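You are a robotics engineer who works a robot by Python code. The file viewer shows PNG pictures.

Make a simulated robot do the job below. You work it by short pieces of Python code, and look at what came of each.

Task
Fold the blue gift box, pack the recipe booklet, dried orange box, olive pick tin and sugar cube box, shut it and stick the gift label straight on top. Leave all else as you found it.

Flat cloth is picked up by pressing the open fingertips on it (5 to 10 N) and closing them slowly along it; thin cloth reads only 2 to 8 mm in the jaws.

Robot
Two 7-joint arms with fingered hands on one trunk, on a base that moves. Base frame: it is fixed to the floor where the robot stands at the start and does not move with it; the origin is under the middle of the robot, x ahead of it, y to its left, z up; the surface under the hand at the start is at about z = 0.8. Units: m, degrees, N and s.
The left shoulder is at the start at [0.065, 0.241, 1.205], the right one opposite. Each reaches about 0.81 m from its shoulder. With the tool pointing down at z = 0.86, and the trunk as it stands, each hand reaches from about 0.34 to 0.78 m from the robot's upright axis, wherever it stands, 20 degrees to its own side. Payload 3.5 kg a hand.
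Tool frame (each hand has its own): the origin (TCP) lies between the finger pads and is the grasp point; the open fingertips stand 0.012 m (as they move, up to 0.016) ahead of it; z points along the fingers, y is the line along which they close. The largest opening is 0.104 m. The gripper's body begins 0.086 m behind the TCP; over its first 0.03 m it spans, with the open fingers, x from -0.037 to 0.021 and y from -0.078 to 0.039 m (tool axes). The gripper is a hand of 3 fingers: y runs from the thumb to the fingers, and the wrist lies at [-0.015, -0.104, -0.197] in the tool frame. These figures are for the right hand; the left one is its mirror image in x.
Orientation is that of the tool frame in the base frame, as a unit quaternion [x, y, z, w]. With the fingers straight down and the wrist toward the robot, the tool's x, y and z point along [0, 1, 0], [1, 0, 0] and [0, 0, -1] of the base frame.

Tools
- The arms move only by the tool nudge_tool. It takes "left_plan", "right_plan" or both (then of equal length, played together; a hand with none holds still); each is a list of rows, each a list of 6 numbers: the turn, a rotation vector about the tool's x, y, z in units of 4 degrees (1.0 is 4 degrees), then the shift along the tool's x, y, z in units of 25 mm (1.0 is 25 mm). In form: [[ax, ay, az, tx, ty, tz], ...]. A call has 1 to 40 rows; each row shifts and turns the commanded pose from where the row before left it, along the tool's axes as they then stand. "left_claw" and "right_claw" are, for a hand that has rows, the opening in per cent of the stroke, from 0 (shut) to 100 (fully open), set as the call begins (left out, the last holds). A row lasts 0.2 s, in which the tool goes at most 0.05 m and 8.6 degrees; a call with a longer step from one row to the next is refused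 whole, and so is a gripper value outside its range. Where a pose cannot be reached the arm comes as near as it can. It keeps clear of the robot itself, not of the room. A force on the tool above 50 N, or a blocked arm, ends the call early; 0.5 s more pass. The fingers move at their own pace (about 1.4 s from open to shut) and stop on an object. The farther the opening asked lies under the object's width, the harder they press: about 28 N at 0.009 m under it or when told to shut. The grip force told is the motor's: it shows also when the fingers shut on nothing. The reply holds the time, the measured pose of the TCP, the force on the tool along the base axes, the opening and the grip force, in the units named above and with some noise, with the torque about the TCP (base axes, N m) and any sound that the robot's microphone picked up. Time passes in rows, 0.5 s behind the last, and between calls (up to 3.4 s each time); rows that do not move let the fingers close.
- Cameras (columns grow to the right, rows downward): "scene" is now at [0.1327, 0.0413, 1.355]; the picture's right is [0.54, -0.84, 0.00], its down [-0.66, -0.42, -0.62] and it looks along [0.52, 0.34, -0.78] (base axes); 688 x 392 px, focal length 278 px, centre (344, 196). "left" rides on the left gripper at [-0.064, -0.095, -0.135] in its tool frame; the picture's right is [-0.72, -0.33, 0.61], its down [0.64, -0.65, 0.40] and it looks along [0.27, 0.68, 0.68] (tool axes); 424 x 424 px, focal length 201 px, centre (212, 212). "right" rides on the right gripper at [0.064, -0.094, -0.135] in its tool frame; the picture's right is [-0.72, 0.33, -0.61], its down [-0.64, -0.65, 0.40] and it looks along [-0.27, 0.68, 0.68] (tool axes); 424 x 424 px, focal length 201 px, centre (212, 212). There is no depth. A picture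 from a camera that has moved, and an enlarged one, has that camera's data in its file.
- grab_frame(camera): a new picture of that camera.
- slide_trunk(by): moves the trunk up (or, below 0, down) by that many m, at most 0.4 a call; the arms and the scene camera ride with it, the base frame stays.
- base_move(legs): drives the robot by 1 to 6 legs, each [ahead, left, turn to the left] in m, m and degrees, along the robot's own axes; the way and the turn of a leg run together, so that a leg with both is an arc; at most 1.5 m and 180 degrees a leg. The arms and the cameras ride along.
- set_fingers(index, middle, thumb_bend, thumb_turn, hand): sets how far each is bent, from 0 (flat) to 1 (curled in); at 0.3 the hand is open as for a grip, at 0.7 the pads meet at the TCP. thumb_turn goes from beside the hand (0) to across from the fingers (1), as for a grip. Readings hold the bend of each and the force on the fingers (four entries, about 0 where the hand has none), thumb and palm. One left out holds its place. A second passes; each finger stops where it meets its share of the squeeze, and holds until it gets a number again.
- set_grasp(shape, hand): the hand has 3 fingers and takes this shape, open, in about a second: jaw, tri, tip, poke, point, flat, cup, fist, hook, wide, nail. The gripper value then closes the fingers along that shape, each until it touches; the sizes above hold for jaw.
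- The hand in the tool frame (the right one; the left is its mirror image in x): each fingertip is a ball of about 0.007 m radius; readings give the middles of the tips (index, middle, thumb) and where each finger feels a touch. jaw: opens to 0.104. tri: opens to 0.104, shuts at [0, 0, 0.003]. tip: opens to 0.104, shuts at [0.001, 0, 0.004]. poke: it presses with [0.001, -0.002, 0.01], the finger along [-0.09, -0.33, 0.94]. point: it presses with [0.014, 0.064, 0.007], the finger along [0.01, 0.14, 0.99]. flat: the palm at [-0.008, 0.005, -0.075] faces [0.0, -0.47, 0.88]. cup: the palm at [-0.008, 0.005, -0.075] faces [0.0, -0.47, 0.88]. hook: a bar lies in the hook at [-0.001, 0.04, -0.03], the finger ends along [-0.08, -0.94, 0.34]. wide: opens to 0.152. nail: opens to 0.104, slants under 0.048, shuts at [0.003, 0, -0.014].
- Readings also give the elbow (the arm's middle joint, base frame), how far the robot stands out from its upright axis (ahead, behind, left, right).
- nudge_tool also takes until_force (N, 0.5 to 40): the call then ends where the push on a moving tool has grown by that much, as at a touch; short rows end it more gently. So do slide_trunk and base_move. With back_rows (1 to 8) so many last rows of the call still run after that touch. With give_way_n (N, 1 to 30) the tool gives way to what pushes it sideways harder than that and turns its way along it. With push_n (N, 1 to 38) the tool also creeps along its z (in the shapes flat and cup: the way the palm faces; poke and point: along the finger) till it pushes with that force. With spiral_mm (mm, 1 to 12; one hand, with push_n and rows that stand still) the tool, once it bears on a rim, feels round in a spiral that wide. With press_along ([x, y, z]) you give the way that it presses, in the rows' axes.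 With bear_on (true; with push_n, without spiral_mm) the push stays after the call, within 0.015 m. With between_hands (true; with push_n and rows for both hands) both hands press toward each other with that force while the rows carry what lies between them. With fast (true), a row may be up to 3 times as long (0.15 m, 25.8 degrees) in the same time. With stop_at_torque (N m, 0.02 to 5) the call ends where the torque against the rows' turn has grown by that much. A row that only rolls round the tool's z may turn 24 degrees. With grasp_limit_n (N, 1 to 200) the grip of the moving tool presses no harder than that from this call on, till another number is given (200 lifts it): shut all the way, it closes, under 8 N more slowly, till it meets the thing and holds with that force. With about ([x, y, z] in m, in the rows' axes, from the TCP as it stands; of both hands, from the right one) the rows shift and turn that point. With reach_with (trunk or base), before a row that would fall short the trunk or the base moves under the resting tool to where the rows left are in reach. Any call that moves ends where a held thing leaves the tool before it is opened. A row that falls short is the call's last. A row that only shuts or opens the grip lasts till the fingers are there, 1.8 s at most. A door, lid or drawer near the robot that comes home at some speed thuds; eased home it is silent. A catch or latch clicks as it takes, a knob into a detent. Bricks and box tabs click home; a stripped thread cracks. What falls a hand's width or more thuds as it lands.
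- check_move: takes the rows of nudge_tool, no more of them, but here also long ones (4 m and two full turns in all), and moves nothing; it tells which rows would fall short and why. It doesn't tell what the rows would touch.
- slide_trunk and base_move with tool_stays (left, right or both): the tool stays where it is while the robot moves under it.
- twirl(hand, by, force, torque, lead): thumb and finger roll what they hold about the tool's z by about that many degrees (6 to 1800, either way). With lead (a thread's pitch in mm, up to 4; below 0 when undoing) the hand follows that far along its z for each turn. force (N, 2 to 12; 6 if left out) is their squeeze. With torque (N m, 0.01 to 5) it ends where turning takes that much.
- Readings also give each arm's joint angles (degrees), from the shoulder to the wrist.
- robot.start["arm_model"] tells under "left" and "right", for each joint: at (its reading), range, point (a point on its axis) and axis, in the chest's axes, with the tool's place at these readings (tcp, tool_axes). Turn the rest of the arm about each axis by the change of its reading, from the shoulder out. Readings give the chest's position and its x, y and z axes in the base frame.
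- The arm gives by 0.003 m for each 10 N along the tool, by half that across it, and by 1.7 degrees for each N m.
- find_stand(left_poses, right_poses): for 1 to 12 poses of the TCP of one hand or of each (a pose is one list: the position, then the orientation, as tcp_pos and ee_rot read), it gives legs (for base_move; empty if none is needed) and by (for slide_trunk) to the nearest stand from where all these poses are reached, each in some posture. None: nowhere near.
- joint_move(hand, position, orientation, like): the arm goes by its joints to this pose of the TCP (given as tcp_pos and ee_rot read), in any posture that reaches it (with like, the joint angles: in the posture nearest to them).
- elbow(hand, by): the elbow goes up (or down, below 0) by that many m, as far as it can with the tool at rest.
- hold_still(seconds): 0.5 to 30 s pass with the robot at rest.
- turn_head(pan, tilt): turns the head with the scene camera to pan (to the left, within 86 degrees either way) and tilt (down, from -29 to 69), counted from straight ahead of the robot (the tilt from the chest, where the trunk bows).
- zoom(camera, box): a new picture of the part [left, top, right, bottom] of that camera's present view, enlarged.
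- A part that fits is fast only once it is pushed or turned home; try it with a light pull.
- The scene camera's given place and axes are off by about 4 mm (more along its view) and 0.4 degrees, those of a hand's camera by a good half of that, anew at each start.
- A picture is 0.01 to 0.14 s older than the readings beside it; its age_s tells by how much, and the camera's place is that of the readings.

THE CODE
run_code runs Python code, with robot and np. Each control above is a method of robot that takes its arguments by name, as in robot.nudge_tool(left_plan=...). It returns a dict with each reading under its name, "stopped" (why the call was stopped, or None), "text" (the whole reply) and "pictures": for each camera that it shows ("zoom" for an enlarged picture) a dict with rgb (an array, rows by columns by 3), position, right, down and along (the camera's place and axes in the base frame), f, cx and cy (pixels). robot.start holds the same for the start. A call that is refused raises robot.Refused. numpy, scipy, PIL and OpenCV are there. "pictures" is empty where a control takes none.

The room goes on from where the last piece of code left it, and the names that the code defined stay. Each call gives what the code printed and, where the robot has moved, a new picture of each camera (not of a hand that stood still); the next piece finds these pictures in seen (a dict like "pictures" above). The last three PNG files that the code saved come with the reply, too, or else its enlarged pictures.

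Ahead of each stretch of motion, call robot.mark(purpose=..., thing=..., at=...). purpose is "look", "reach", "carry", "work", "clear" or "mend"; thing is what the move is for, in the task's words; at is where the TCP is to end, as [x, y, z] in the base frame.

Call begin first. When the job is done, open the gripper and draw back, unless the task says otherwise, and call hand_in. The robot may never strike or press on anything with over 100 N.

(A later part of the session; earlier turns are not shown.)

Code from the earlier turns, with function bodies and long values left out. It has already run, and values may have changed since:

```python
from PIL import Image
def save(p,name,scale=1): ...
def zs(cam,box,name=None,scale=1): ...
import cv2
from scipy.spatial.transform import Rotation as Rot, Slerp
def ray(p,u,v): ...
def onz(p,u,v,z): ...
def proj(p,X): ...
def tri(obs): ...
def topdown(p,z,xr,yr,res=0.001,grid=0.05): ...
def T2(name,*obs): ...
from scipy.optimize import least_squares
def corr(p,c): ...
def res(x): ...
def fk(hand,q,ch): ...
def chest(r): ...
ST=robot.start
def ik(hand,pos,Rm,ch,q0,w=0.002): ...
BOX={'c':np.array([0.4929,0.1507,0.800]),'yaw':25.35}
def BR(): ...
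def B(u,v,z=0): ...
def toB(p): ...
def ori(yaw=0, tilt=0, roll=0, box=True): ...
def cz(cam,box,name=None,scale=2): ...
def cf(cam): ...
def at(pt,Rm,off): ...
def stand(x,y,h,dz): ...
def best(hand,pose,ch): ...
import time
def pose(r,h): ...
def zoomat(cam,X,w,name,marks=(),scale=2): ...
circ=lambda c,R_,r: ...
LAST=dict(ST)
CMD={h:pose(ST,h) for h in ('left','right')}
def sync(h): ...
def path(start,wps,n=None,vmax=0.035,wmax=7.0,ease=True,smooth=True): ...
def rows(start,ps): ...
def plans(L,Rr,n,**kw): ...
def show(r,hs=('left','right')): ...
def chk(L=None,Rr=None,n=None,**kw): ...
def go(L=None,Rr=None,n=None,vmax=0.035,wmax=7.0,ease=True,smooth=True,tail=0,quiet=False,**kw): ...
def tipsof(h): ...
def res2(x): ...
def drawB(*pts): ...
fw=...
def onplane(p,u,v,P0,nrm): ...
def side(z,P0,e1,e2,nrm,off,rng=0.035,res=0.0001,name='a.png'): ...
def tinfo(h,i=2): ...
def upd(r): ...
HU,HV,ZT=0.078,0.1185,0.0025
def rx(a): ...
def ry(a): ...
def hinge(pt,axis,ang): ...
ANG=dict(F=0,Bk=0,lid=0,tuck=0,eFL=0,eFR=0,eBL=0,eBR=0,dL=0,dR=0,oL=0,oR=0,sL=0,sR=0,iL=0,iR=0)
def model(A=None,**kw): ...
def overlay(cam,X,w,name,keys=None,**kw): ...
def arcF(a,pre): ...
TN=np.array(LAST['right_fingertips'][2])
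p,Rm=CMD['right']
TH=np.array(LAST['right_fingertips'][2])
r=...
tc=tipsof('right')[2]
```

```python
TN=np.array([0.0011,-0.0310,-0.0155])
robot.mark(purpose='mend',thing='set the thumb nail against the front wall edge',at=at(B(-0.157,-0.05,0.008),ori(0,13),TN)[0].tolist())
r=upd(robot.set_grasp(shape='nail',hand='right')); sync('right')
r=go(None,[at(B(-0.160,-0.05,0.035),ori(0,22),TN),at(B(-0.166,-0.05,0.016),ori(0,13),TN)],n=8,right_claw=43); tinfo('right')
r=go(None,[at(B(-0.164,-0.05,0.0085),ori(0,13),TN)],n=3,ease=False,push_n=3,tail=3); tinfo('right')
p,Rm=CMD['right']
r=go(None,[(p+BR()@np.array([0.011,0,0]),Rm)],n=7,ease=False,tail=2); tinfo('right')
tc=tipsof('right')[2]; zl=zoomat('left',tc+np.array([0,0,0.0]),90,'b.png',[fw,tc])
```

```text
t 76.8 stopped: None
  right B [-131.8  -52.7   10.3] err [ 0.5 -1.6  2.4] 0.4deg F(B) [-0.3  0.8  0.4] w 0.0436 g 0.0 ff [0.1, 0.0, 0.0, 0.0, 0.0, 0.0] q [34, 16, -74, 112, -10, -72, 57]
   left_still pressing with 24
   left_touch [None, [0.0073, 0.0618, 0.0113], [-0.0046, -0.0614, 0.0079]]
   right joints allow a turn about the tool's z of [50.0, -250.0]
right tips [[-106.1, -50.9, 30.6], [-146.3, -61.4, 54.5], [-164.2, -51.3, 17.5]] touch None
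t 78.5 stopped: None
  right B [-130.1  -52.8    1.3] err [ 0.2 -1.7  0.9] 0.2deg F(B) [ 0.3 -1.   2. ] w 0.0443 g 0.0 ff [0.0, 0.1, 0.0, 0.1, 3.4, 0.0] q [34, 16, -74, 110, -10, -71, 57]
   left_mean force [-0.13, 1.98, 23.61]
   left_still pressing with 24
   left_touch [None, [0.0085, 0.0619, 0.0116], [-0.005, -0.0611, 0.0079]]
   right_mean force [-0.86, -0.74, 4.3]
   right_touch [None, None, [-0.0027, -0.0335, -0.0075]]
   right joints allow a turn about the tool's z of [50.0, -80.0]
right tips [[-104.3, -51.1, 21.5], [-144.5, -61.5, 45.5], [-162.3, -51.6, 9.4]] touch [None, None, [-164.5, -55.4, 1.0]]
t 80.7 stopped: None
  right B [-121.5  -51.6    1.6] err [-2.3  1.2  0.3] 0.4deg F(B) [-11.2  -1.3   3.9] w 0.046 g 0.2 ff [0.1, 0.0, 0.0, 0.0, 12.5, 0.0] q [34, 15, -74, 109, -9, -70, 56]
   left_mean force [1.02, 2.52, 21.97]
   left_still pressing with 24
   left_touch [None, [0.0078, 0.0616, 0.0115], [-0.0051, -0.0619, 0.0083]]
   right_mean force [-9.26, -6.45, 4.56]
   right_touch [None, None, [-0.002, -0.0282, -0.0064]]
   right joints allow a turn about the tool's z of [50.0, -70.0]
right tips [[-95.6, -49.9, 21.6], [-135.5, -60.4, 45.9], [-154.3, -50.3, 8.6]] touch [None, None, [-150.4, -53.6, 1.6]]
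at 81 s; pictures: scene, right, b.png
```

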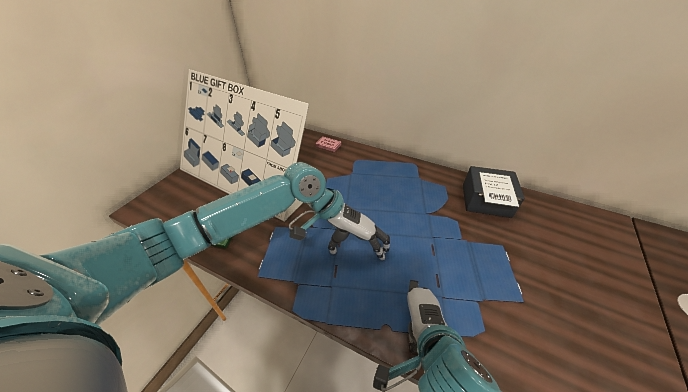

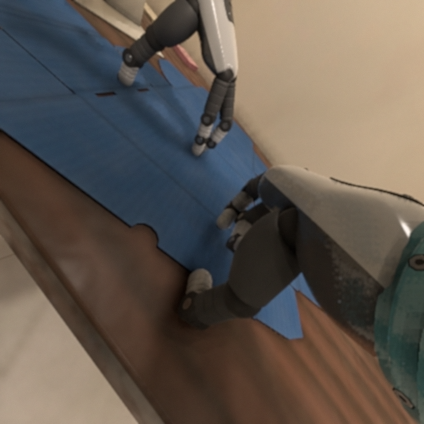

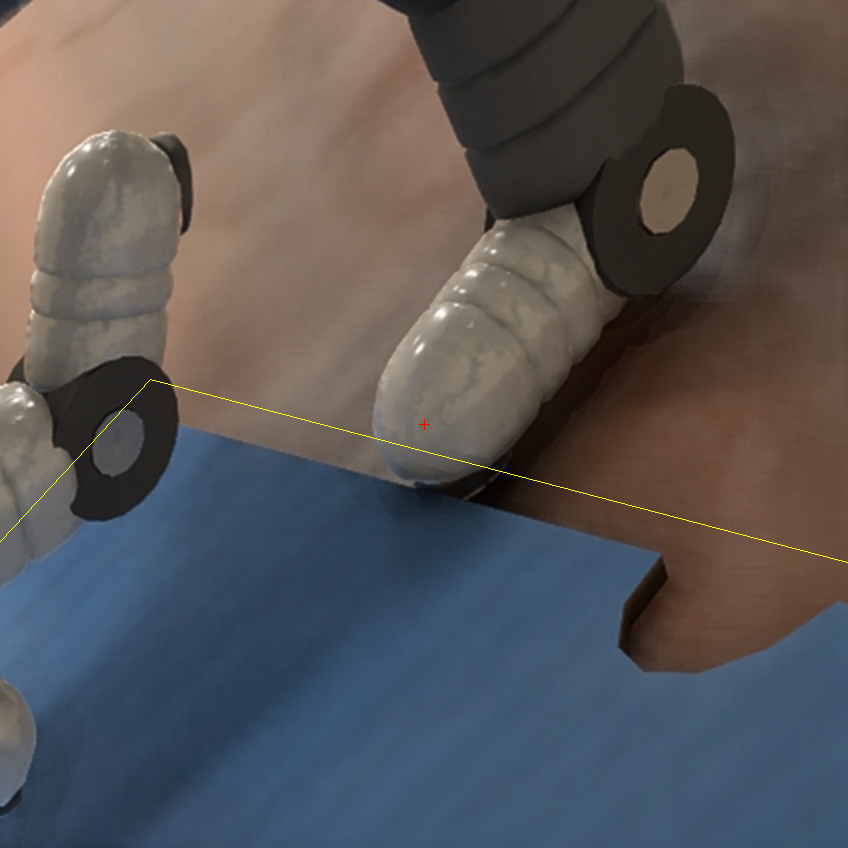

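```python
robot.mark(purpose='work',thing='fold the front wall up',at=B(-0.115,-0.052,0.022).tolist())
p0,Rm=CMD['right']; Rw=0.078
def runposes(h,ps,**kw):
    r=upd(robot.nudge_tool(**{h+'_plan':rows(CMD[h],ps)},**kw)); CMD[h]=ps[-1]; show(r,[h])
    if r['stopped']: sync(h)
    return r
ps=[arcF(a,pre) for a,pre in ((0.6,0.0007),(1.3,0.0012),(2.2,0.0014),(3.5,0.0014),(5,0.0014),(7,0.0014),(9.5,0.0012),(12,0.001),(15,0.001),(15,0.001),(15,0.001))]
r=runposes('right',ps); tinfo('right')
tc=tipsof('right')[2]; zl=zoomat('left',tc+np.array([0,0,0.0]),110,'b.png',[fw,tc])
```

```text
t 83.9 stopped: None
  right B [-115.9  -53.4   18.5] err [-0.4 -0.5 -2.7] 0.3deg F(B) [-0.1 -0.  -0.5] w 0.0448 g 0.1 ff [0.1, 0.0, 0.1, 0.0, 0.1, 0.0] q [36, 15, -73, 110, -8, -72, 55]
   left_mean force [3.87, 0.24, 22.88]
   left_still pressing with 24
   left_touch [None, [0.008, 0.0638, 0.0111], [-0.0047, -0.0627, 0.0075]]
   right_mean force [-0.16, -0.06, 0.08]
   right joints allow a turn about the tool's z of [50.0, -240.0]
right tips [[-90.1, -51.5, 38.7], [-130.2, -62.1, 62.7], [-148.1, -52.2, 26.2]] touch None
at 84 s; pictures: scene, right, b.png
```

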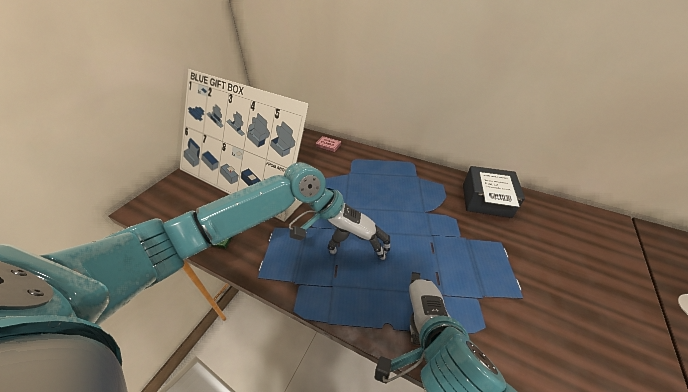

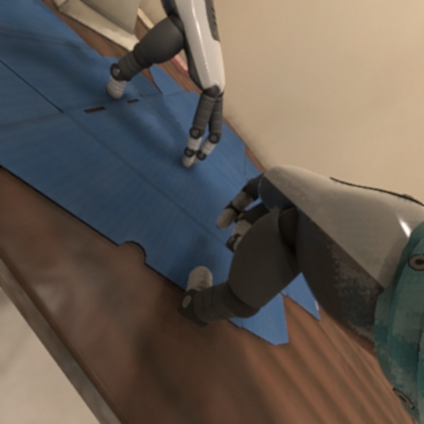

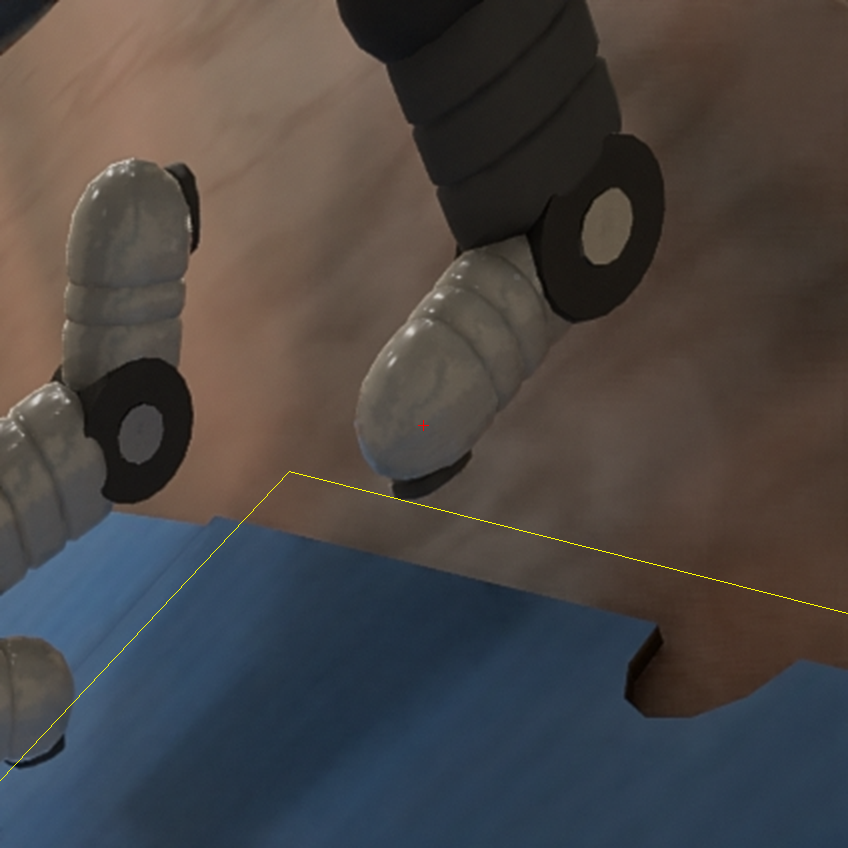

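```python
from scipy.ndimage import distance_transform_edt, map_coordinates
sc=cf('scene')
td=topdown(sc,0.800,(0.2,0.5),(-0.3,0.7),0.0008); Image.fromarray(td).save('a.png')
zo=overlay('scene',B(0.08,0,0),340,'b.png')
sync('right'); sync('left')
for yw in (25,50,70):
  for xx in (0.268,0.32):
    print(yw,xx,end=' '); 
    Rm=ori(yw,23,box=False)
    pl=plans(None,[at([0.33,0.06,0.86],ori((25+yw)/2,20,box=False),TN),at([xx,0.064,0.79],Rm,TN)],None)
    print(robot.check_move(right_plan=rows(CMD['right'],pl['right']))['text'][:330])
```

```text
25 0.268 right hand would fall short: row 4, 5, 6, 7 (row 4: the arm would meet the robot's body; short by 0.02 m and 1.0 degrees; the last pose is in reach with the trunk moved by 0.05 m; with reach_with the robot looks for a place from which the rows are in reach)
right fingertips at the last pose, as now bent (base frame): [[0.32, 0.0
25 0.32 right hand would fall short: row 4 (row 4: the arm would meet the robot's body; short by 0.011 m and 1.0 degrees; another posture of the arm reaches the last pose; with reach_with the robot looks for a place from which the rows are in reach)
right fingertips at the last pose, as now bent (base frame): [[0.372, 0.089, 0.813], [0.
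50 0.268 every row is in reach
right fingertips at the last pose, as now bent (base frame): [[0.305, 0.108, 0.814], [0.284, 0.068, 0.831], [0.269, 0.066, 0.791]]
50 0.32 every row is in reach
right fingertips at the last pose, as now bent (base frame): [[0.357, 0.108, 0.814], [0.336, 0.068, 0.831], [0.321, 0.066, 0.791]]
70 0.268 every row is in reach
right fingertips at the last pose, as now bent (base frame): [[0.288, 0.119, 0.814], [0.282, 0.074, 0.831], [0.269, 0.066, 0.791]]
70 0.32 every row is in reach
right fingertips at the last pose, as now bent (base frame): [[0.34, 0.118, 0.813], [0.334, 0.073, 0.83], [0.32, 0.066, 0.791]]
at 88 s; pictures: scene, a.png, b.png
```

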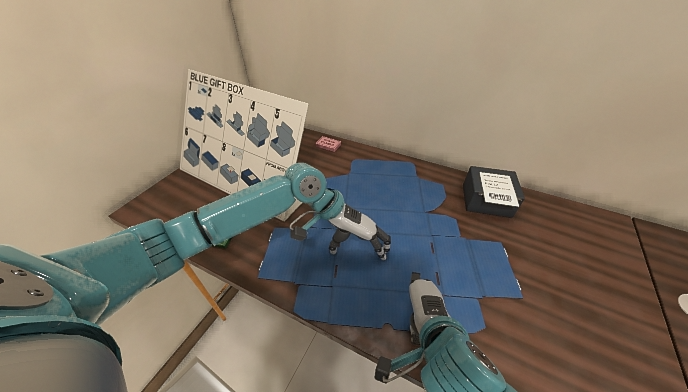

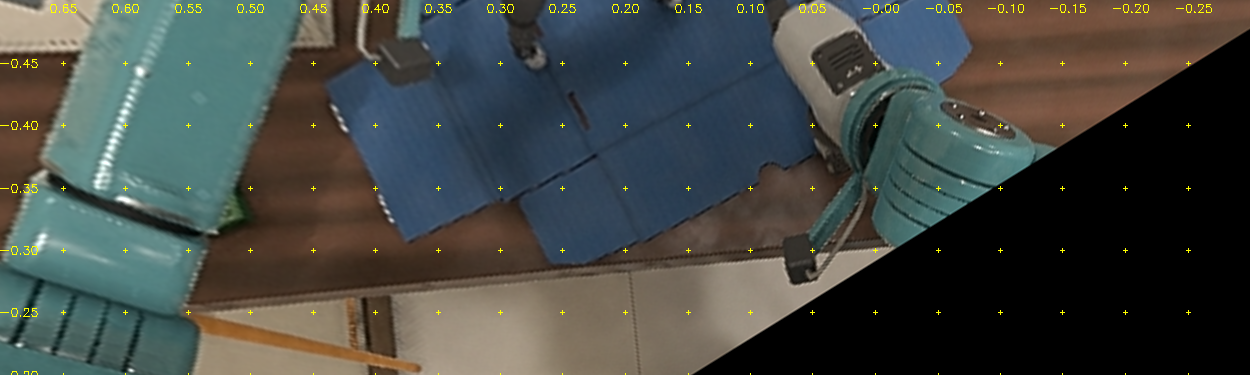

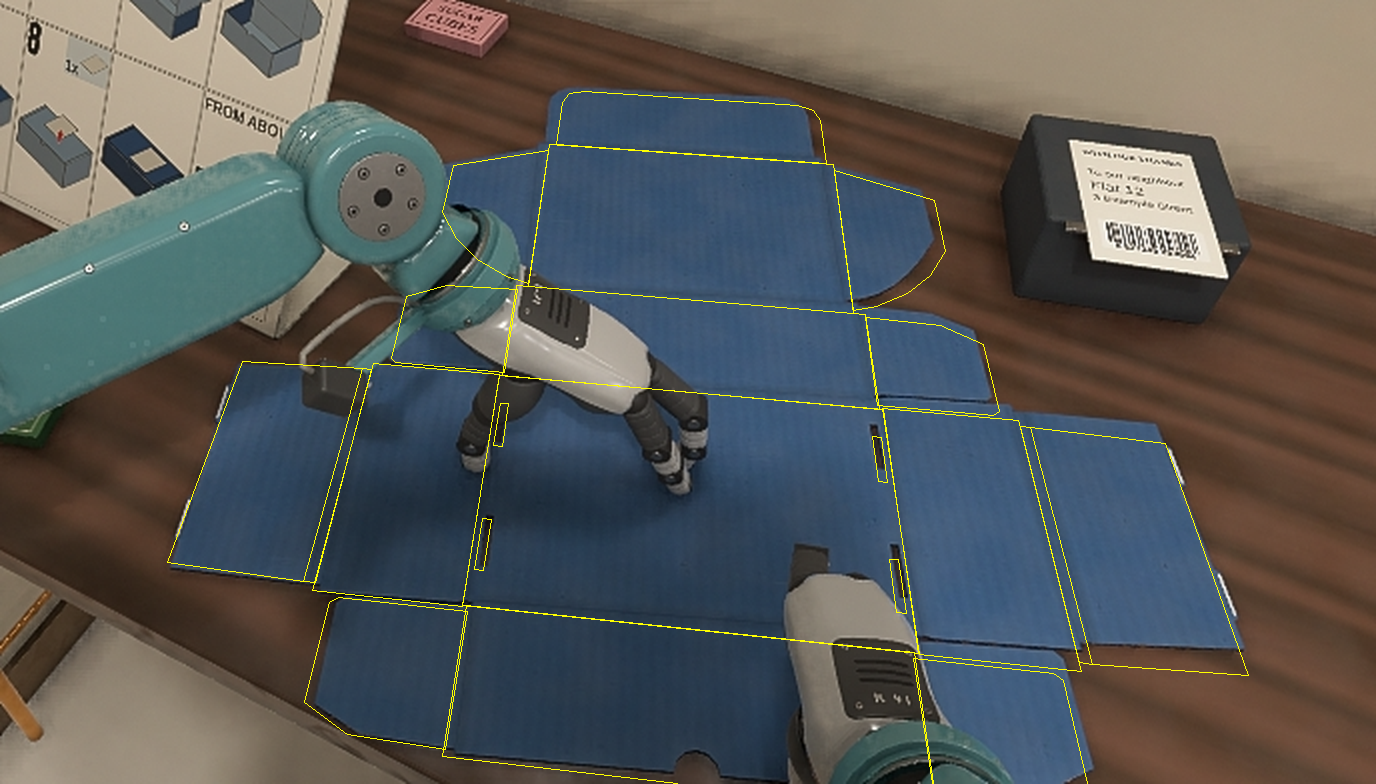

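```python
def samples(m,keys=None,step=0.008):
    S=[];D=[]
    for k,poly in m.items():
        if k.startswith('slot') or (keys is not None and k not in keys): continue
        ref=REF[k]; c=poly[:-1].mean(0)
        for i in range(len(poly)-1):
            n=max(1,int(np.linalg.norm(ref[i+1]-ref[i])/step))
            for t in (np.arange(n)+.5)/n:
                S.append(poly[i]*(1-t)+poly[i+1]*t); D.append((poly[i+1]-poly[i],c))
    return np.array(S),D
REF=model()
def fit(pics,free=('x','y','yaw'),keys=None,wins=(24,12,6),verbose=True):
    def setp(x):
        for n,v in zip(free,x):
            if n=='x': BOX['c'][0]=v/1000
            elif n=='y': BOX['c'][1]=v/1000
            elif n=='yaw': BOX['yaw']=v
            else: ANG[n]=v
    x=np.array([BOX['c'][0]*1000 if n=='x' else BOX['c'][1]*1000 if n=='y' else BOX['yaw'] if n=='yaw' else ANG[n] for n in free],float); x0=x.copy()
    for w in wins:
        setp(x); S,D=samples(model(),keys); obs=[]
        for p in pics:
            im=p['rgb'].astype(float); bl=cv2.GaussianBlur((im[...,2]-im[...,1])/(im.sum(2)+30)*3,(0,0),0.7)
            uv=proj(p,S); e=proj(p,S+np.array([d[0] for d in D])*0.01)-uv; e/=np.linalg.norm(e,axis=1)[:,None]+1e-9
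            nn=np.c_[e[:,1],-e[:,0]]; sg=np.sign(((uv-proj(p,np.array([d[1] for d in D])))*nn).sum(1)); nn*=sg[:,None]
            ts=np.arange(-w,w+.1,0.5); idx=[];tg=[]
            for i in range(len(S)):
                q=uv[i]+ts[:,None]*nn[i]
                if q.min()<1 or q[:,0].max()>im.shape[1]-2 or q[:,1].max()>im.shape[0]-2 or (S[i]-p['position'])@p['along']<0.02: continue
                pr=map_coordinates(bl,[q[:,1]-.5,q[:,0]-.5],order=1); g=pr[:-6]-pr[6:]; j=np.argmax(g)
                if g[j]>0.25 and pr[j]>0.2 and pr[j+6]<0.05: idx.append(i); tg.append(q[j+3])
            if idx: obs.append((p,np.array(idx),np.array(tg),nn[idx]))
        def f(x):
            setp(x); S,_=samples(model(),keys)
            return np.concatenate([((proj(p,S[i])-t)*n).sum(1) for p,i,t,n in obs]+[(x-x0)*0.02])
        s=least_squares(f,x,loss='cauchy',f_scale=max(1,w/6),diff_step=None,x_scale=1.0,max_nfev=25); x=s.x
    setp(x)
    if verbose: print(dict(zip(free,np.round(x,1))),'n',len(s.fun),'med',round(float(np.median(np.abs(s.fun))),2))
t0=time.time(); fit([zo]); print(time.time()-t0)
overlay('scene',B(0.08,0,0),340,'b.png');
```

```text
{'x': np.float64(497.7), 'y': np.float64(152.5), 'yaw': np.float64(27.2)} n 105 med 0.46
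1.0334537029266357
at 90 s; pictures: b.png
```

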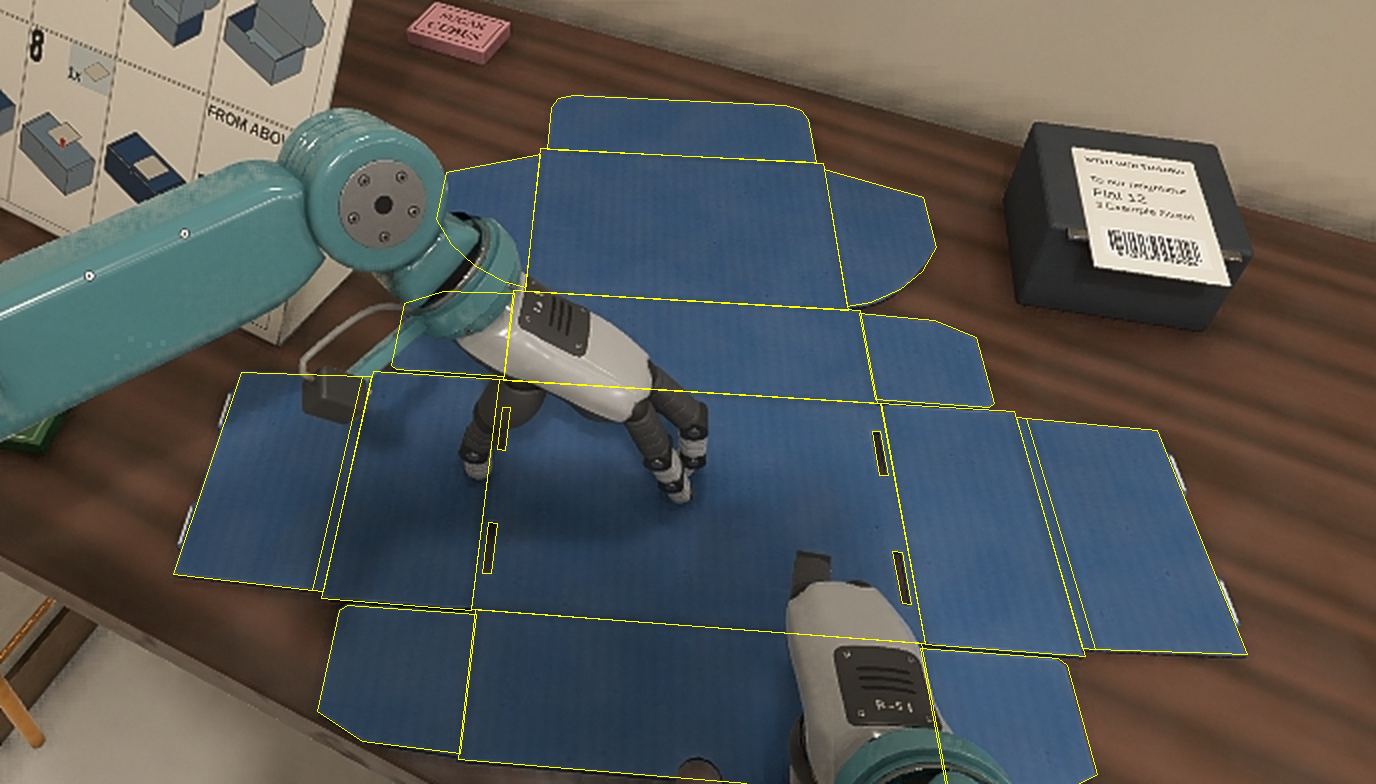

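```python
def xedge(y): return 0.308-0.098*y
robot.mark(purpose='reach',thing='back wall of the blue gift box, to slide the blank to the table edge',at=B(0.125,0.055,0.0).tolist())
Rpre=at([0.262,0.005,0.845],ori(50,23,box=False),TN)
Lw=(B(0.125,0.055,0.035),ori(-90,0))
chk([(B(0.02,0.065,0.04),ori(-90,0)),Lw],[at([0.33,0.03,0.855],ori(42,18,box=False),TN),Rpre])
r=go([(B(0.02,0.063,0.04),ori(-90,0)),Lw],[at([0.33,0.03,0.855],ori(42,18,box=False),TN),Rpre],n=9)
r=upd(robot.set_grasp(shape='wide',hand='left')); print(r['left_fingertips'],r['left_gripper_width'])
r=go([(B(0.125,0.055,-0.008),ori(-90,0))],n=10,ease=False,until_force=4); tinfo('left'); print(r['left_fingertips'])
overlay('scene',B(0.08,0,0),340,'b.png');
```

```text
right hand would fall short: row 6, 7 (row 6: the arm would meet the robot's body; short by 0.021 m and 2.0 degrees; the last pose is in reach with the trunk moved by 0.05 m; with reach_with the robot looks for a place from which the rows are in reach)
left fingertips at the last pose, as now bent (base frame): [[0.602, 0.207, 0.815], [0.617, 0.214, 0.814], [0.555, 0.312, 0.82]]
right fingertips at the last pose, as now bent (base frame): [[0.299, 0.049, 0.869], [0.278, 0.009, 0.886], [0.263, 0.007, 0.846]]
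t 93.1 stopped: None
  left B [90.4 60.  22.9] err [-34.6   5.  -12.1] 1.4deg F(B) [-0.3 -0.1 -0.3] w 0.104 g 0.0 ff [0.0, 0.0, 0.1, 0.0, 0.0, 0.0] q [47, 34, -34, 72, 73, -71, -51]
  right B [-207.6  -15.5   49. ] err [37.1 -4.2  6.2] 4.4deg F(B) [ 0.3 -0.3 -0.8] w 0.0448 g 0.1 ff [0.0, 0.1, 0.0, 0.1, 0.0, 0.1] q [32, 29, -79, 130, -9, -60, 47]
   right hand out of reach, approached as far as the arm can row 7 (row 7: the arm would meet the robot's body; short by 0.005 m and 1.0 degrees)
   left joints allow a turn about the tool's z of [50.0, -190.0]
   right joints allow a turn about the tool's z of [0.0, -90.0]
[[-0.0054, 0.0825, -0.0135], [0.0103, 0.0794, -0.0097], [0.0009, -0.0827, -0.0136]] 0.1484
t 96.1 stopped: stopped in row 8 (left hand): the force on the tool changed by as much as was asked; the commanded pose now lies on the row's line, as far along as the tool got
  left B [91.8 59.3 -1.8] err [-33.2   4.3   6.2] 1.3deg F(B) [ 0.2 -0.4 -0.1] w 0.1521 g 0.1 ff [0.0, 0.2, 0.1, 0.0, 0.0, 0.0] q [45, 33, -34, 68, 73, -68, -55]
   left joints allow a turn about the tool's z of [40.0, -180.0]
   stopped in row 8 (left hand) the force on the tool changed by as much as was asked; the commanded pose now lies on the row's line, as far along as the tool got
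left tips [[85.0, -23.6, 11.5], [101.6, -24.2, 9.7], [92.8, 143.2, 15.5]] touch None
[[-0.0064, 0.0827, -0.0149], [0.0103, 0.0832, -0.0133], [0.0004, -0.0842, -0.0156]]
at 96 s; pictures: scene, right, left, b.png
```

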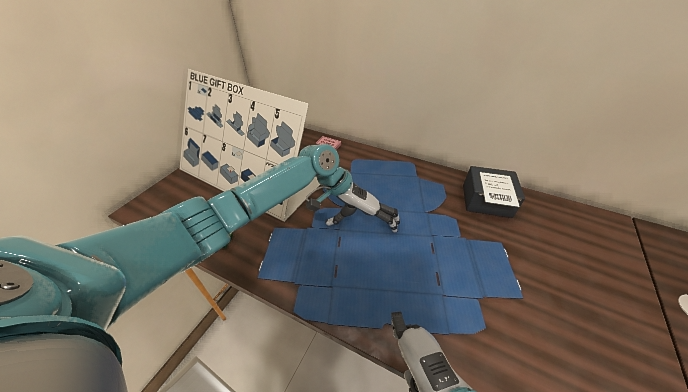

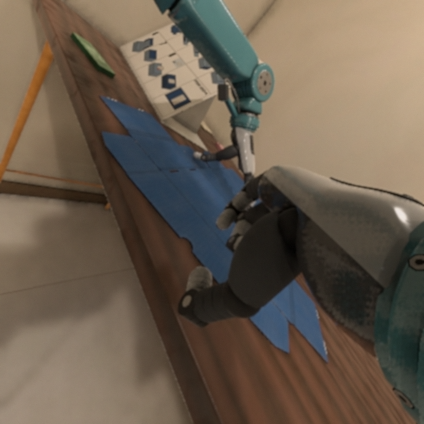

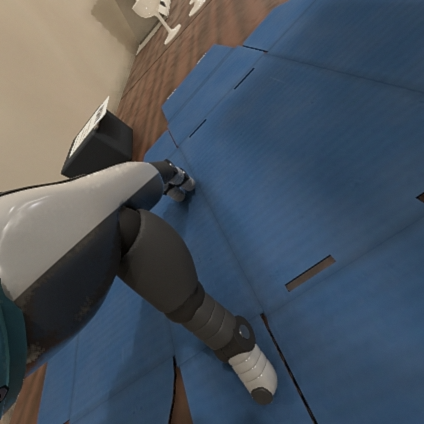

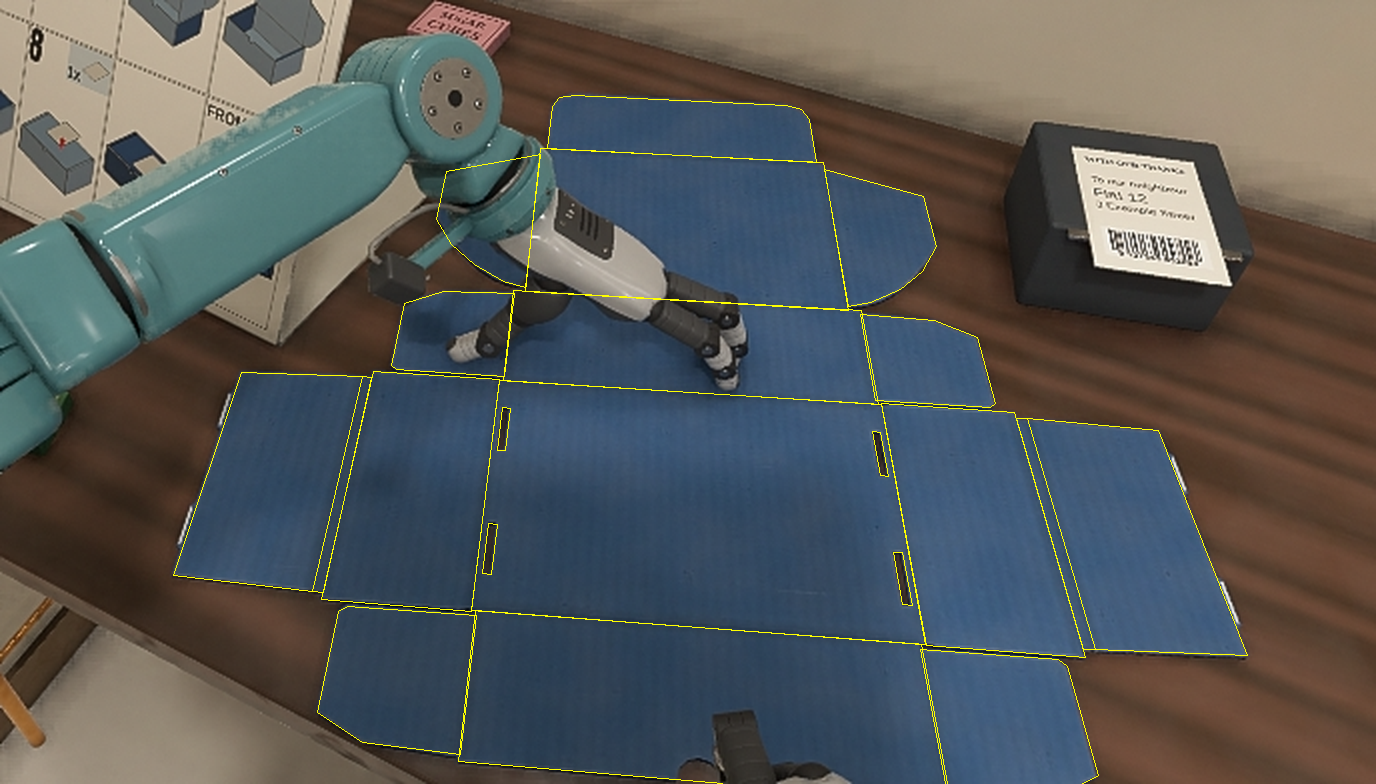

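```python
def short(r): return 'out of reach' in r['text'] or 'short by' in r['text']
def free_(r,h): return max(r[h+'_finger forces'])<0.4 and np.linalg.norm(r[h+'_ft_force'])<1.6
def go(L=None,Rr=None,n=None,vmax=0.035,wmax=7.0,ease=True,smooth=True,tail=0,quiet=False,check=True,**kw):
    pl=plans(L,Rr,n,vmax=vmax,wmax=wmax,ease=ease,smooth=smooth)
    a={h+'_plan':rows(CMD[h],ps)+[[0.]*6]*tail for h,ps in pl.items()}
    if check:
        c=robot.check_move(**a)
        if 'every row is in reach' not in c['text']: raise RuntimeError(c['text'][:700])
    r=upd(robot.nudge_tool(**a,**kw))
    for h,ps in pl.items(): CMD[h]=ps[-1]
    if not quiet: show(r,list(pl))
    for h in pl:
        if r['stopped'] or short(r) or 'push_n' in kw or 'give_way_n' in kw or free_(r,h): sync(h)
    if short(r): raise RuntimeError('fell short')
    return r
def show(r,hs=('left','right')):
    print('t',r['time_s'],'stopped:',(r['stopped'] or '')[:90])
    for h in hs:
        p,Rm=pose(r,h); e=p-CMD[h][0]
        mf=r.get(h+'_mean force')
        print(' ',h,'B',np.round(toB(p)*1000,1),'err',np.round(BR().T@e*1000,1),'%.1fdeg'%np.degrees(Rot.from_matrix(Rm.T@CMD[h][1]).magnitude()),'Fmean(B)' if mf else 'F(B)',np.round(BR().T@np.array(mf or r[h+'_ft_force']),2),'w',r[h+'_gripper_width'],'g',r[h+'_gripper_force'],'ff',r[h+'_finger forces'],'q',np.round(r[h+'_joint angles']).astype(int).tolist())
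    known=set(ST.keys())
    for k in r:
        if k not in known and not any(s in k for s in('mean force','_touch','joints allow','stopped in','still pressing')): print('  ',k,r[k])
    ex=[l for l in r['text'].split('\n') if not any(l.startswith(k) for k in r)]
    if ex: print('  |',' | '.join(ex))
sync('left'); sync('right')
robot.mark(purpose='reach',thing='back wall of the blue gift box',at=B(0.122,0.055,-0.004).tolist())
Rl=ori(-90,0.7)
go([(B(0.10,0.058,0.003),Rl),(B(0.118,0.055,0.003),Rl),(B(0.122,0.055,-0.0035),Rl)],n=5,quiet=True)
r=upd(robot.nudge_tool(left_plan=[[0.]*6]*4,push_n=7)); sync('left'); show(r,['left']); tinfo('left')
```

```text
t 98.6 stopped: 
  left B [122.8  55.   -5.6] err [0. 0. 0.] 0.0deg Fmean(B) [-0.78  1.24  4.88] w 0.1521 g 0.0 ff [0.0, 4.2, 0.1, 0.0, 1.8, 0.1] q [50, 29, -33, 56, 75, -68, -63]
left tips [[116.5, -27.5, 10.3], [134.4, -27.4, 9.0], [122.6, 139.5, 9.8]] touch [None, [132.6, -32.4, 2.4], [122.8, 139.0, 2.4]]
at 99 s; pictures: scene, left
```

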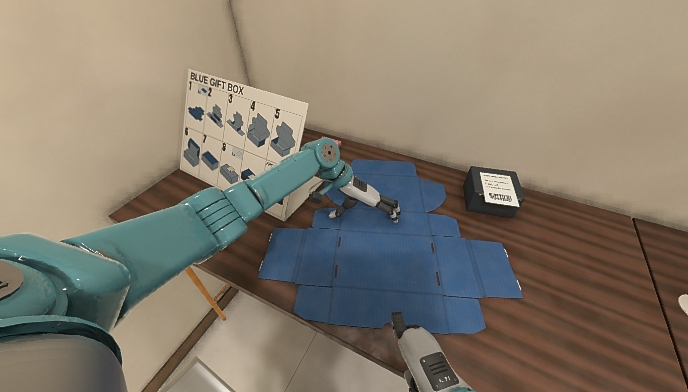

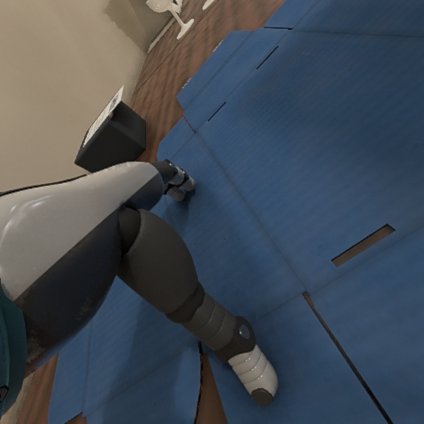

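```python
print(LAST['left_bend'],LAST['left_fingertips'])
tl=tipsof('left')
z1=zoomat('right',tl[1],90,'a.png',tl); z2_=zoomat('scene',tl[1],70,'b.png',tl)
side(z2_,tl[0],-BR()[:,1],np.array([0,0,1.]),BR()[:,0],-0.004,name='c.png');
```

```text
[0.14, 0.16, 0.0, 1.0] [[-0.0064, 0.0827, -0.0149], [0.0115, 0.0826, -0.0136], [-0.0002, -0.0843, -0.0164]]
at 99 s; pictures: a.png, b.png, c.png
```

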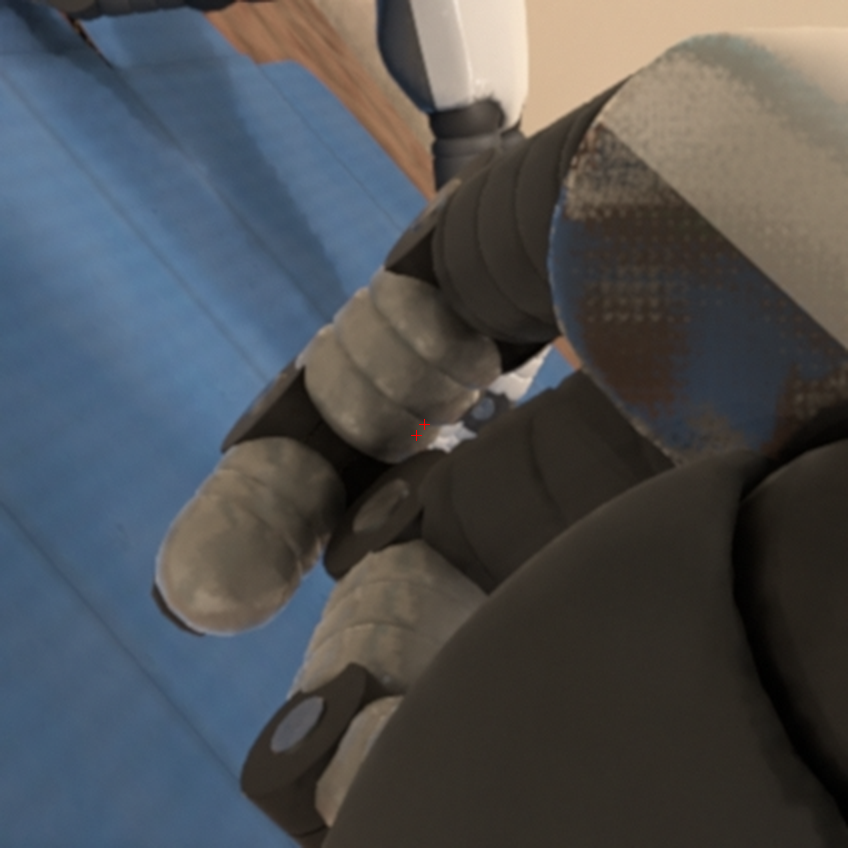

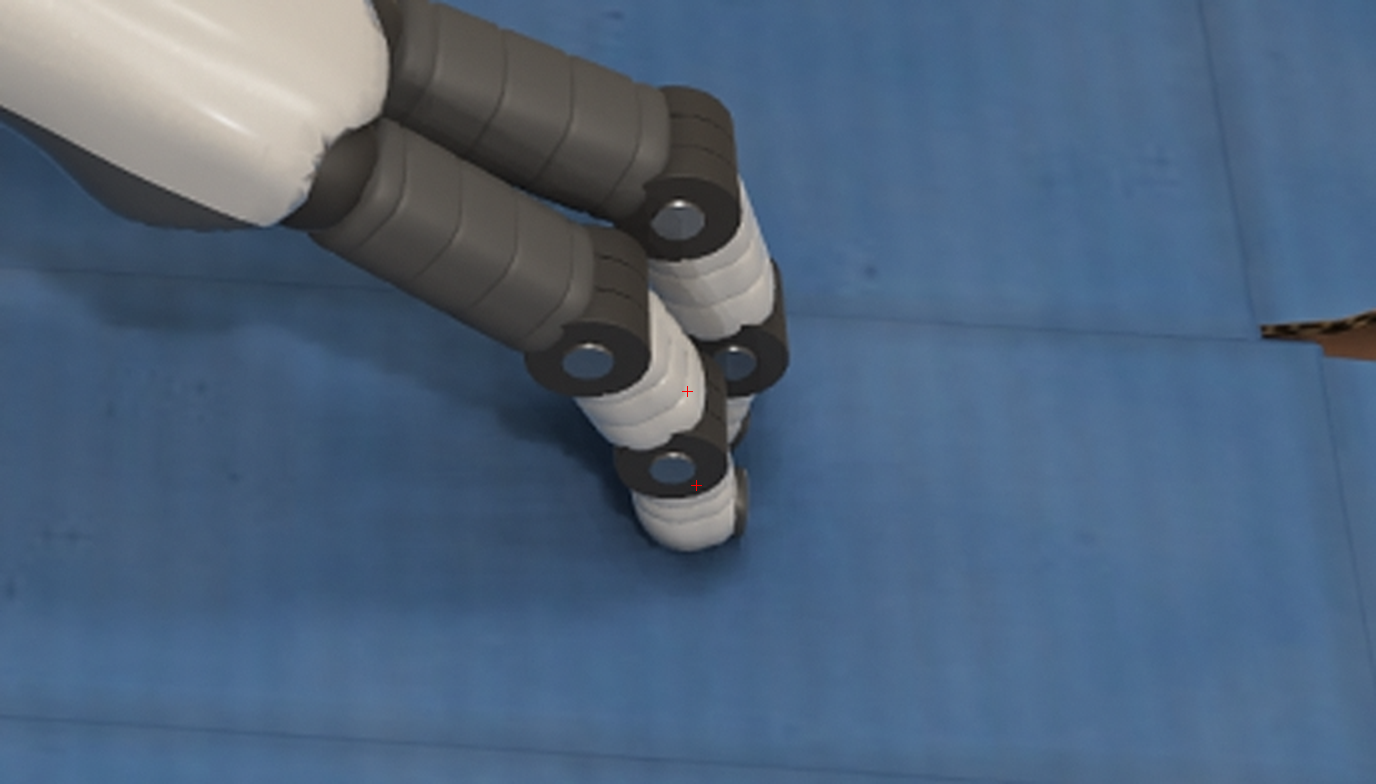

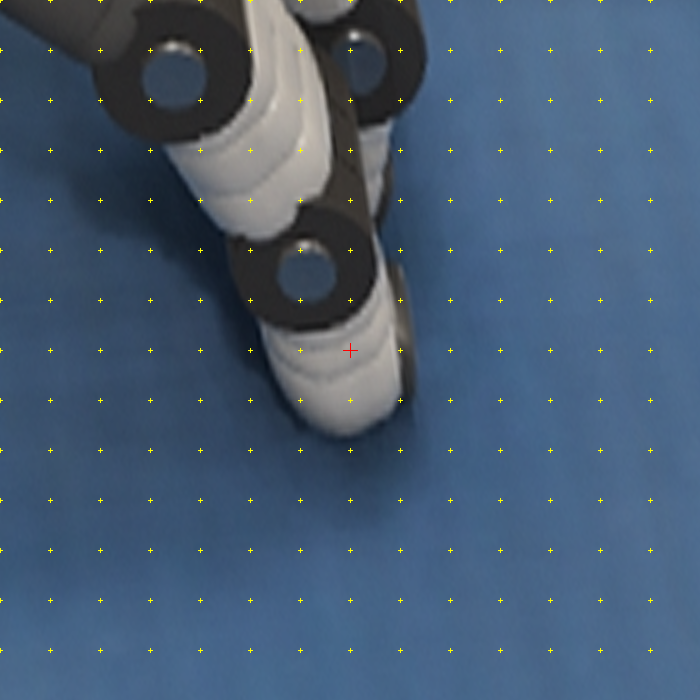

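```python
r=upd(robot.set_fingers(index=0.04,middle=0.05,hand='left')); print(r['left_fingertips'],r['left_bend']); tinfo('left')
t=np.array(r['left_fingertips']); 
tilt=-np.degrees(np.arctan2((t[2,2]+0.0078)-(max(t[0,2],t[1,2])+0.0068),t[1,1]-t[2,1])); print('tilt',tilt)
p,Rm=pose(r,'left'); th=p+Rm@t[2]; th[2]=0.8095
sync('left')
r=go([at(th,ori(-90,tilt),t[2])],n=3,ease=False,tail=3,push_n=7); tinfo('left')
```

```text
[[-0.0109, 0.0926, -0.0199], [0.0108, 0.0934, -0.0109], [-0.0001, -0.0833, -0.0156]] [0.03, 0.09, 0.0, 1.0]
left tips [[112.5, -37.2, 15.9], [134.2, -38.1, 7.0], [122.9, 138.6, 8.7]] touch [None, [134.2, -37.8, 2.6], [123.0, 138.8, 2.4]]
tilt 1.1995665457536164
t 100.8 stopped: stopped in row 2 (left hand): the held thing left the tool; the commanded pose is now the 
  left B [123.  56.  -6.] err [ 0.   1.  -1.6] 1.7deg F(B) [-0.36  0.18  1.5 ] w 0.1625 g 0.6 ff [0.1, 0.0, 0.1, 0.0, 1.4, 0.0] q [51, 29, -34, 56, 74, -68, -62]
left tips [[112.3, -36.8, 13.1], [134.1, -44.1, 9.9], [122.7, 139.1, 10.3]] touch [None, None, [122.9, 139.9, 2.4]]
at 101 s; pictures: scene, left
```

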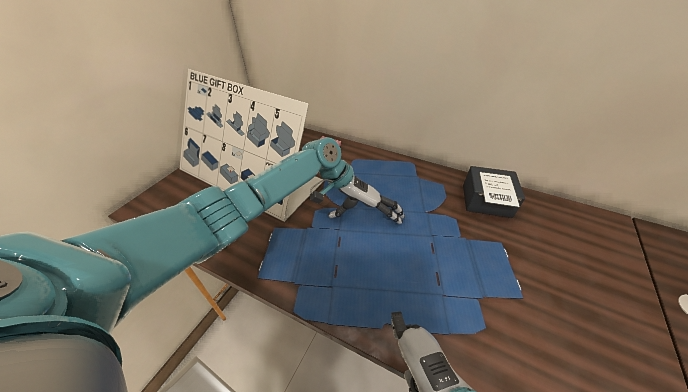

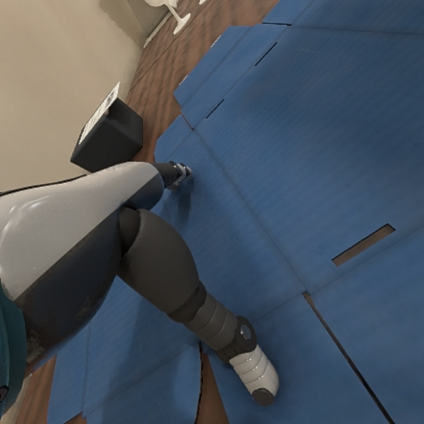

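```python
r=upd(robot.nudge_tool(left_plan=[[0.]*6]*4,push_n=7)); sync('left'); show(r,['left']); tinfo('left')
def moved(pose_,c,yaw):
    Rz=Rot.from_euler('z',yaw-BOX['yaw'],degrees=True).as_matrix(); c=np.array([c[0],c[1],BOX['c'][2]])
    return (c+Rz@(pose_[0]-BOX['c']),Rz@pose_[1])
tgt=moved(CMD['left'],(0.407,0.12),20.0)
robot.mark(purpose='carry',thing='blue gift box blank, until its front wall overhangs the table edge',at=tgt[0].tolist())
if not r['stopped']:
    r=go([tgt],n=10,push_n=7)
    BOX['c'][:2]=(0.407,0.12); BOX['yaw']=20.0
    zo=overlay('scene',B(0.05,0,0),400,None); fit([zo],wins=(30,16,6)); tinfo('left')
    overlay('scene',B(0.05,0,0),400,'b.png');
```

```text
t 102.0 stopped: 
  left B [123.5  56.5  -8.2] err [0. 0. 0.] 0.0deg Fmean(B) [-0.31  0.16  5.06] w 0.1624 g 2.9 ff [0.0, 1.3, 0.0, 0.0, 4.8, 0.0] q [51, 29, -34, 55, 74, -68, -63]
left tips [[113.0, -36.3, 10.9], [133.8, -43.4, 8.3], [121.8, 139.9, 7.5]] touch [None, [133.5, -43.7, 1.2], [122.3, 140.0, 0.5]]
t 104.5 stopped: 
  left B [32.5 52.  -8. ] err [-1.6 -1.1  0.2] 0.5deg F(B) [ 2.27 -0.83  6.1 ] w 0.1624 g 3.3 ff [0.0, 1.2, 0.0, 0.1, 4.8, 0.1] q [38, 35, -34, 82, 73, -69, -53]
{'x': np.float64(409.2), 'y': np.float64(126.2), 'yaw': np.float64(20.8)} n 18 med 1.48
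left tips [[106.0, -44.1, 11.2], [127.1, -52.7, 8.9], [122.0, 133.0, 8.2]] touch [None, [127.2, -52.9, 1.5], [121.8, 131.8, 3.0]]
at 104 s; pictures: scene, left, b.png
```

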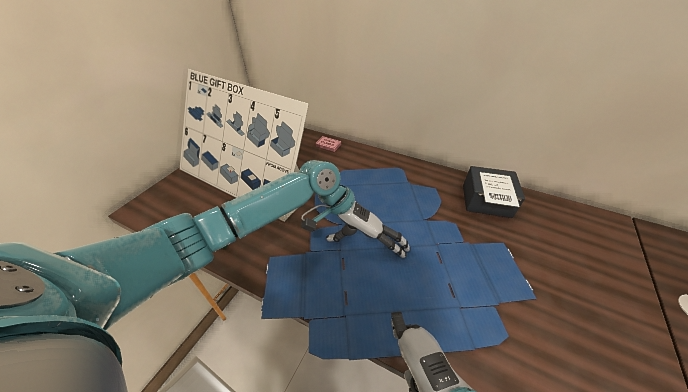

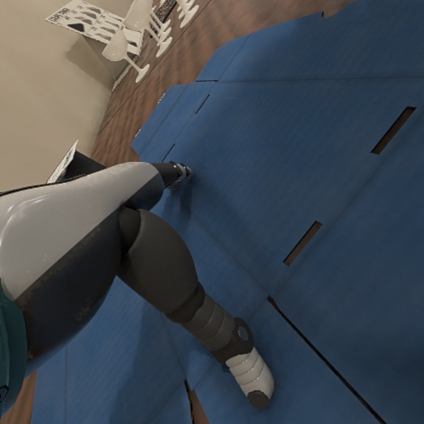

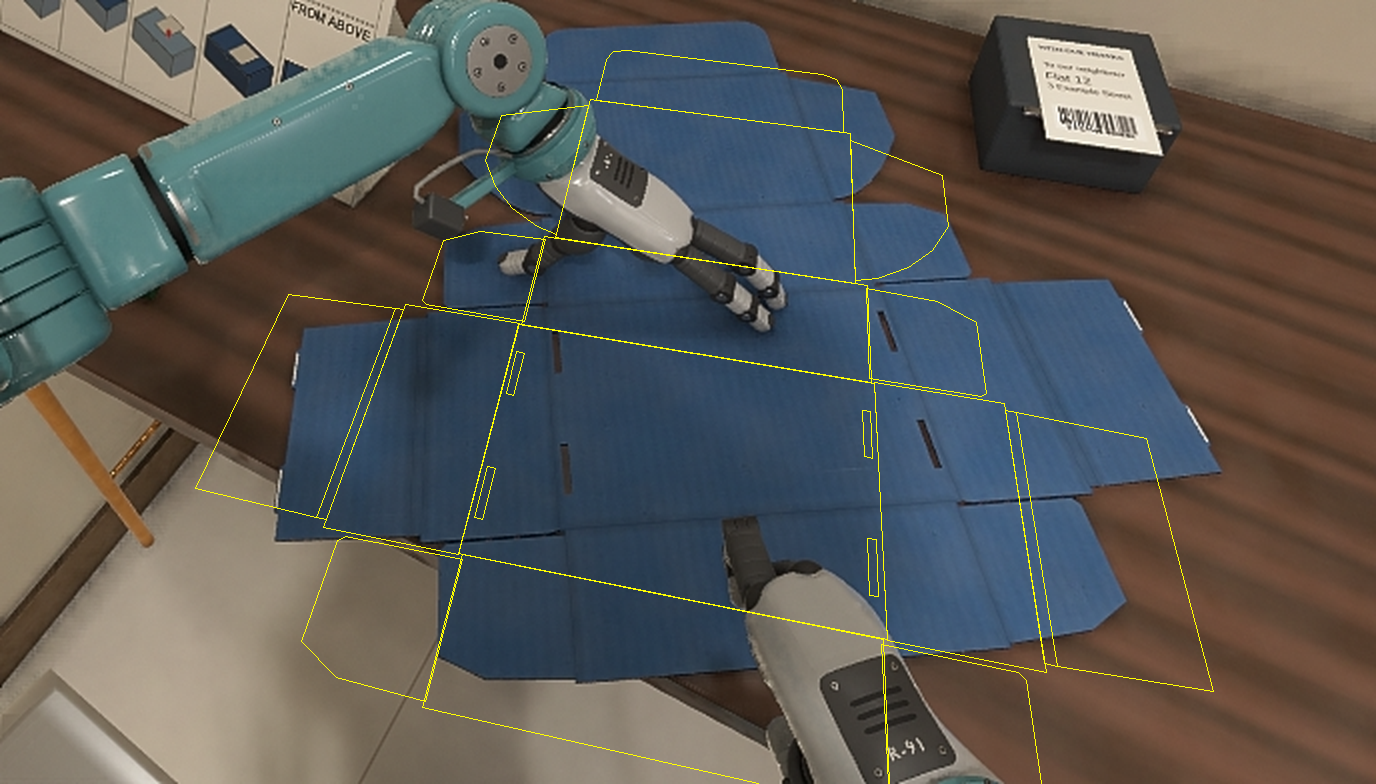

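```python
zo=overlay('scene',B(0.05,0,0),400,None)
def pose_from(p,pairs,sc=2):
    A=np.array([[u,v] for (u,v),_ in pairs]); Bq=np.array([onz(p,q[0]/sc,q[1]/sc,0.8+ZT)[:2] for _,q in pairs])
    a=A-A.mean(0); b=Bq-Bq.mean(0); th=np.arctan2((a[:,0]*b[:,1]-a[:,1]*b[:,0]).sum(),(a*b).sum())
    BOX['yaw']=np.degrees(th); BOX['c'][:2]=Bq.mean(0)-BR()[:2,:2]@A.mean(0)
pose_from(zo,[((-.071,.2826),(275,540)),((-.071,-.2826),(1220,471)),((.071,-.2826),(1115,280))]); print(BOX)
fit([zo],wins=(16,6)); tinfo('left'); print(LAST['left_torque'])
overlay('scene',B(0.05,0,0),400,'b.png');
for n,pt in dict(baseFL=(-.078,.1185),wingL=(-.071,.2826),fwL=(-.156,.116),fwC=(-.156,0)).items():
    q=B(*pt); print(n,np.round(q,3),'overhang',round(xedge(q[1])-q[0],3))
```

```text
{'c': array([0.46897929, 0.11502399, 0.8       ]), 'yaw': np.float64(35.79405117626179)}
{'x': np.float64(468.4), 'y': np.float64(115.9), 'yaw': np.float64(35.9)} n 139 med 0.38
left tips [[48.9, -27.1, 11.2], [67.0, -41.0, 8.9], [110.6, 139.6, 8.2]] touch [None, [67.1, -41.2, 1.5], [110.1, 138.6, 3.0]]
[0.24, 0.12, -0.09]
baseFL [0.336 0.166 0.8  ] overhang -0.044
wingL [0.245 0.303 0.8  ] overhang 0.033
fwL [0.274 0.118 0.8  ] overhang 0.022
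fwC [0.342 0.024 0.8  ] overhang -0.037
at 104 s; pictures: b.png
```

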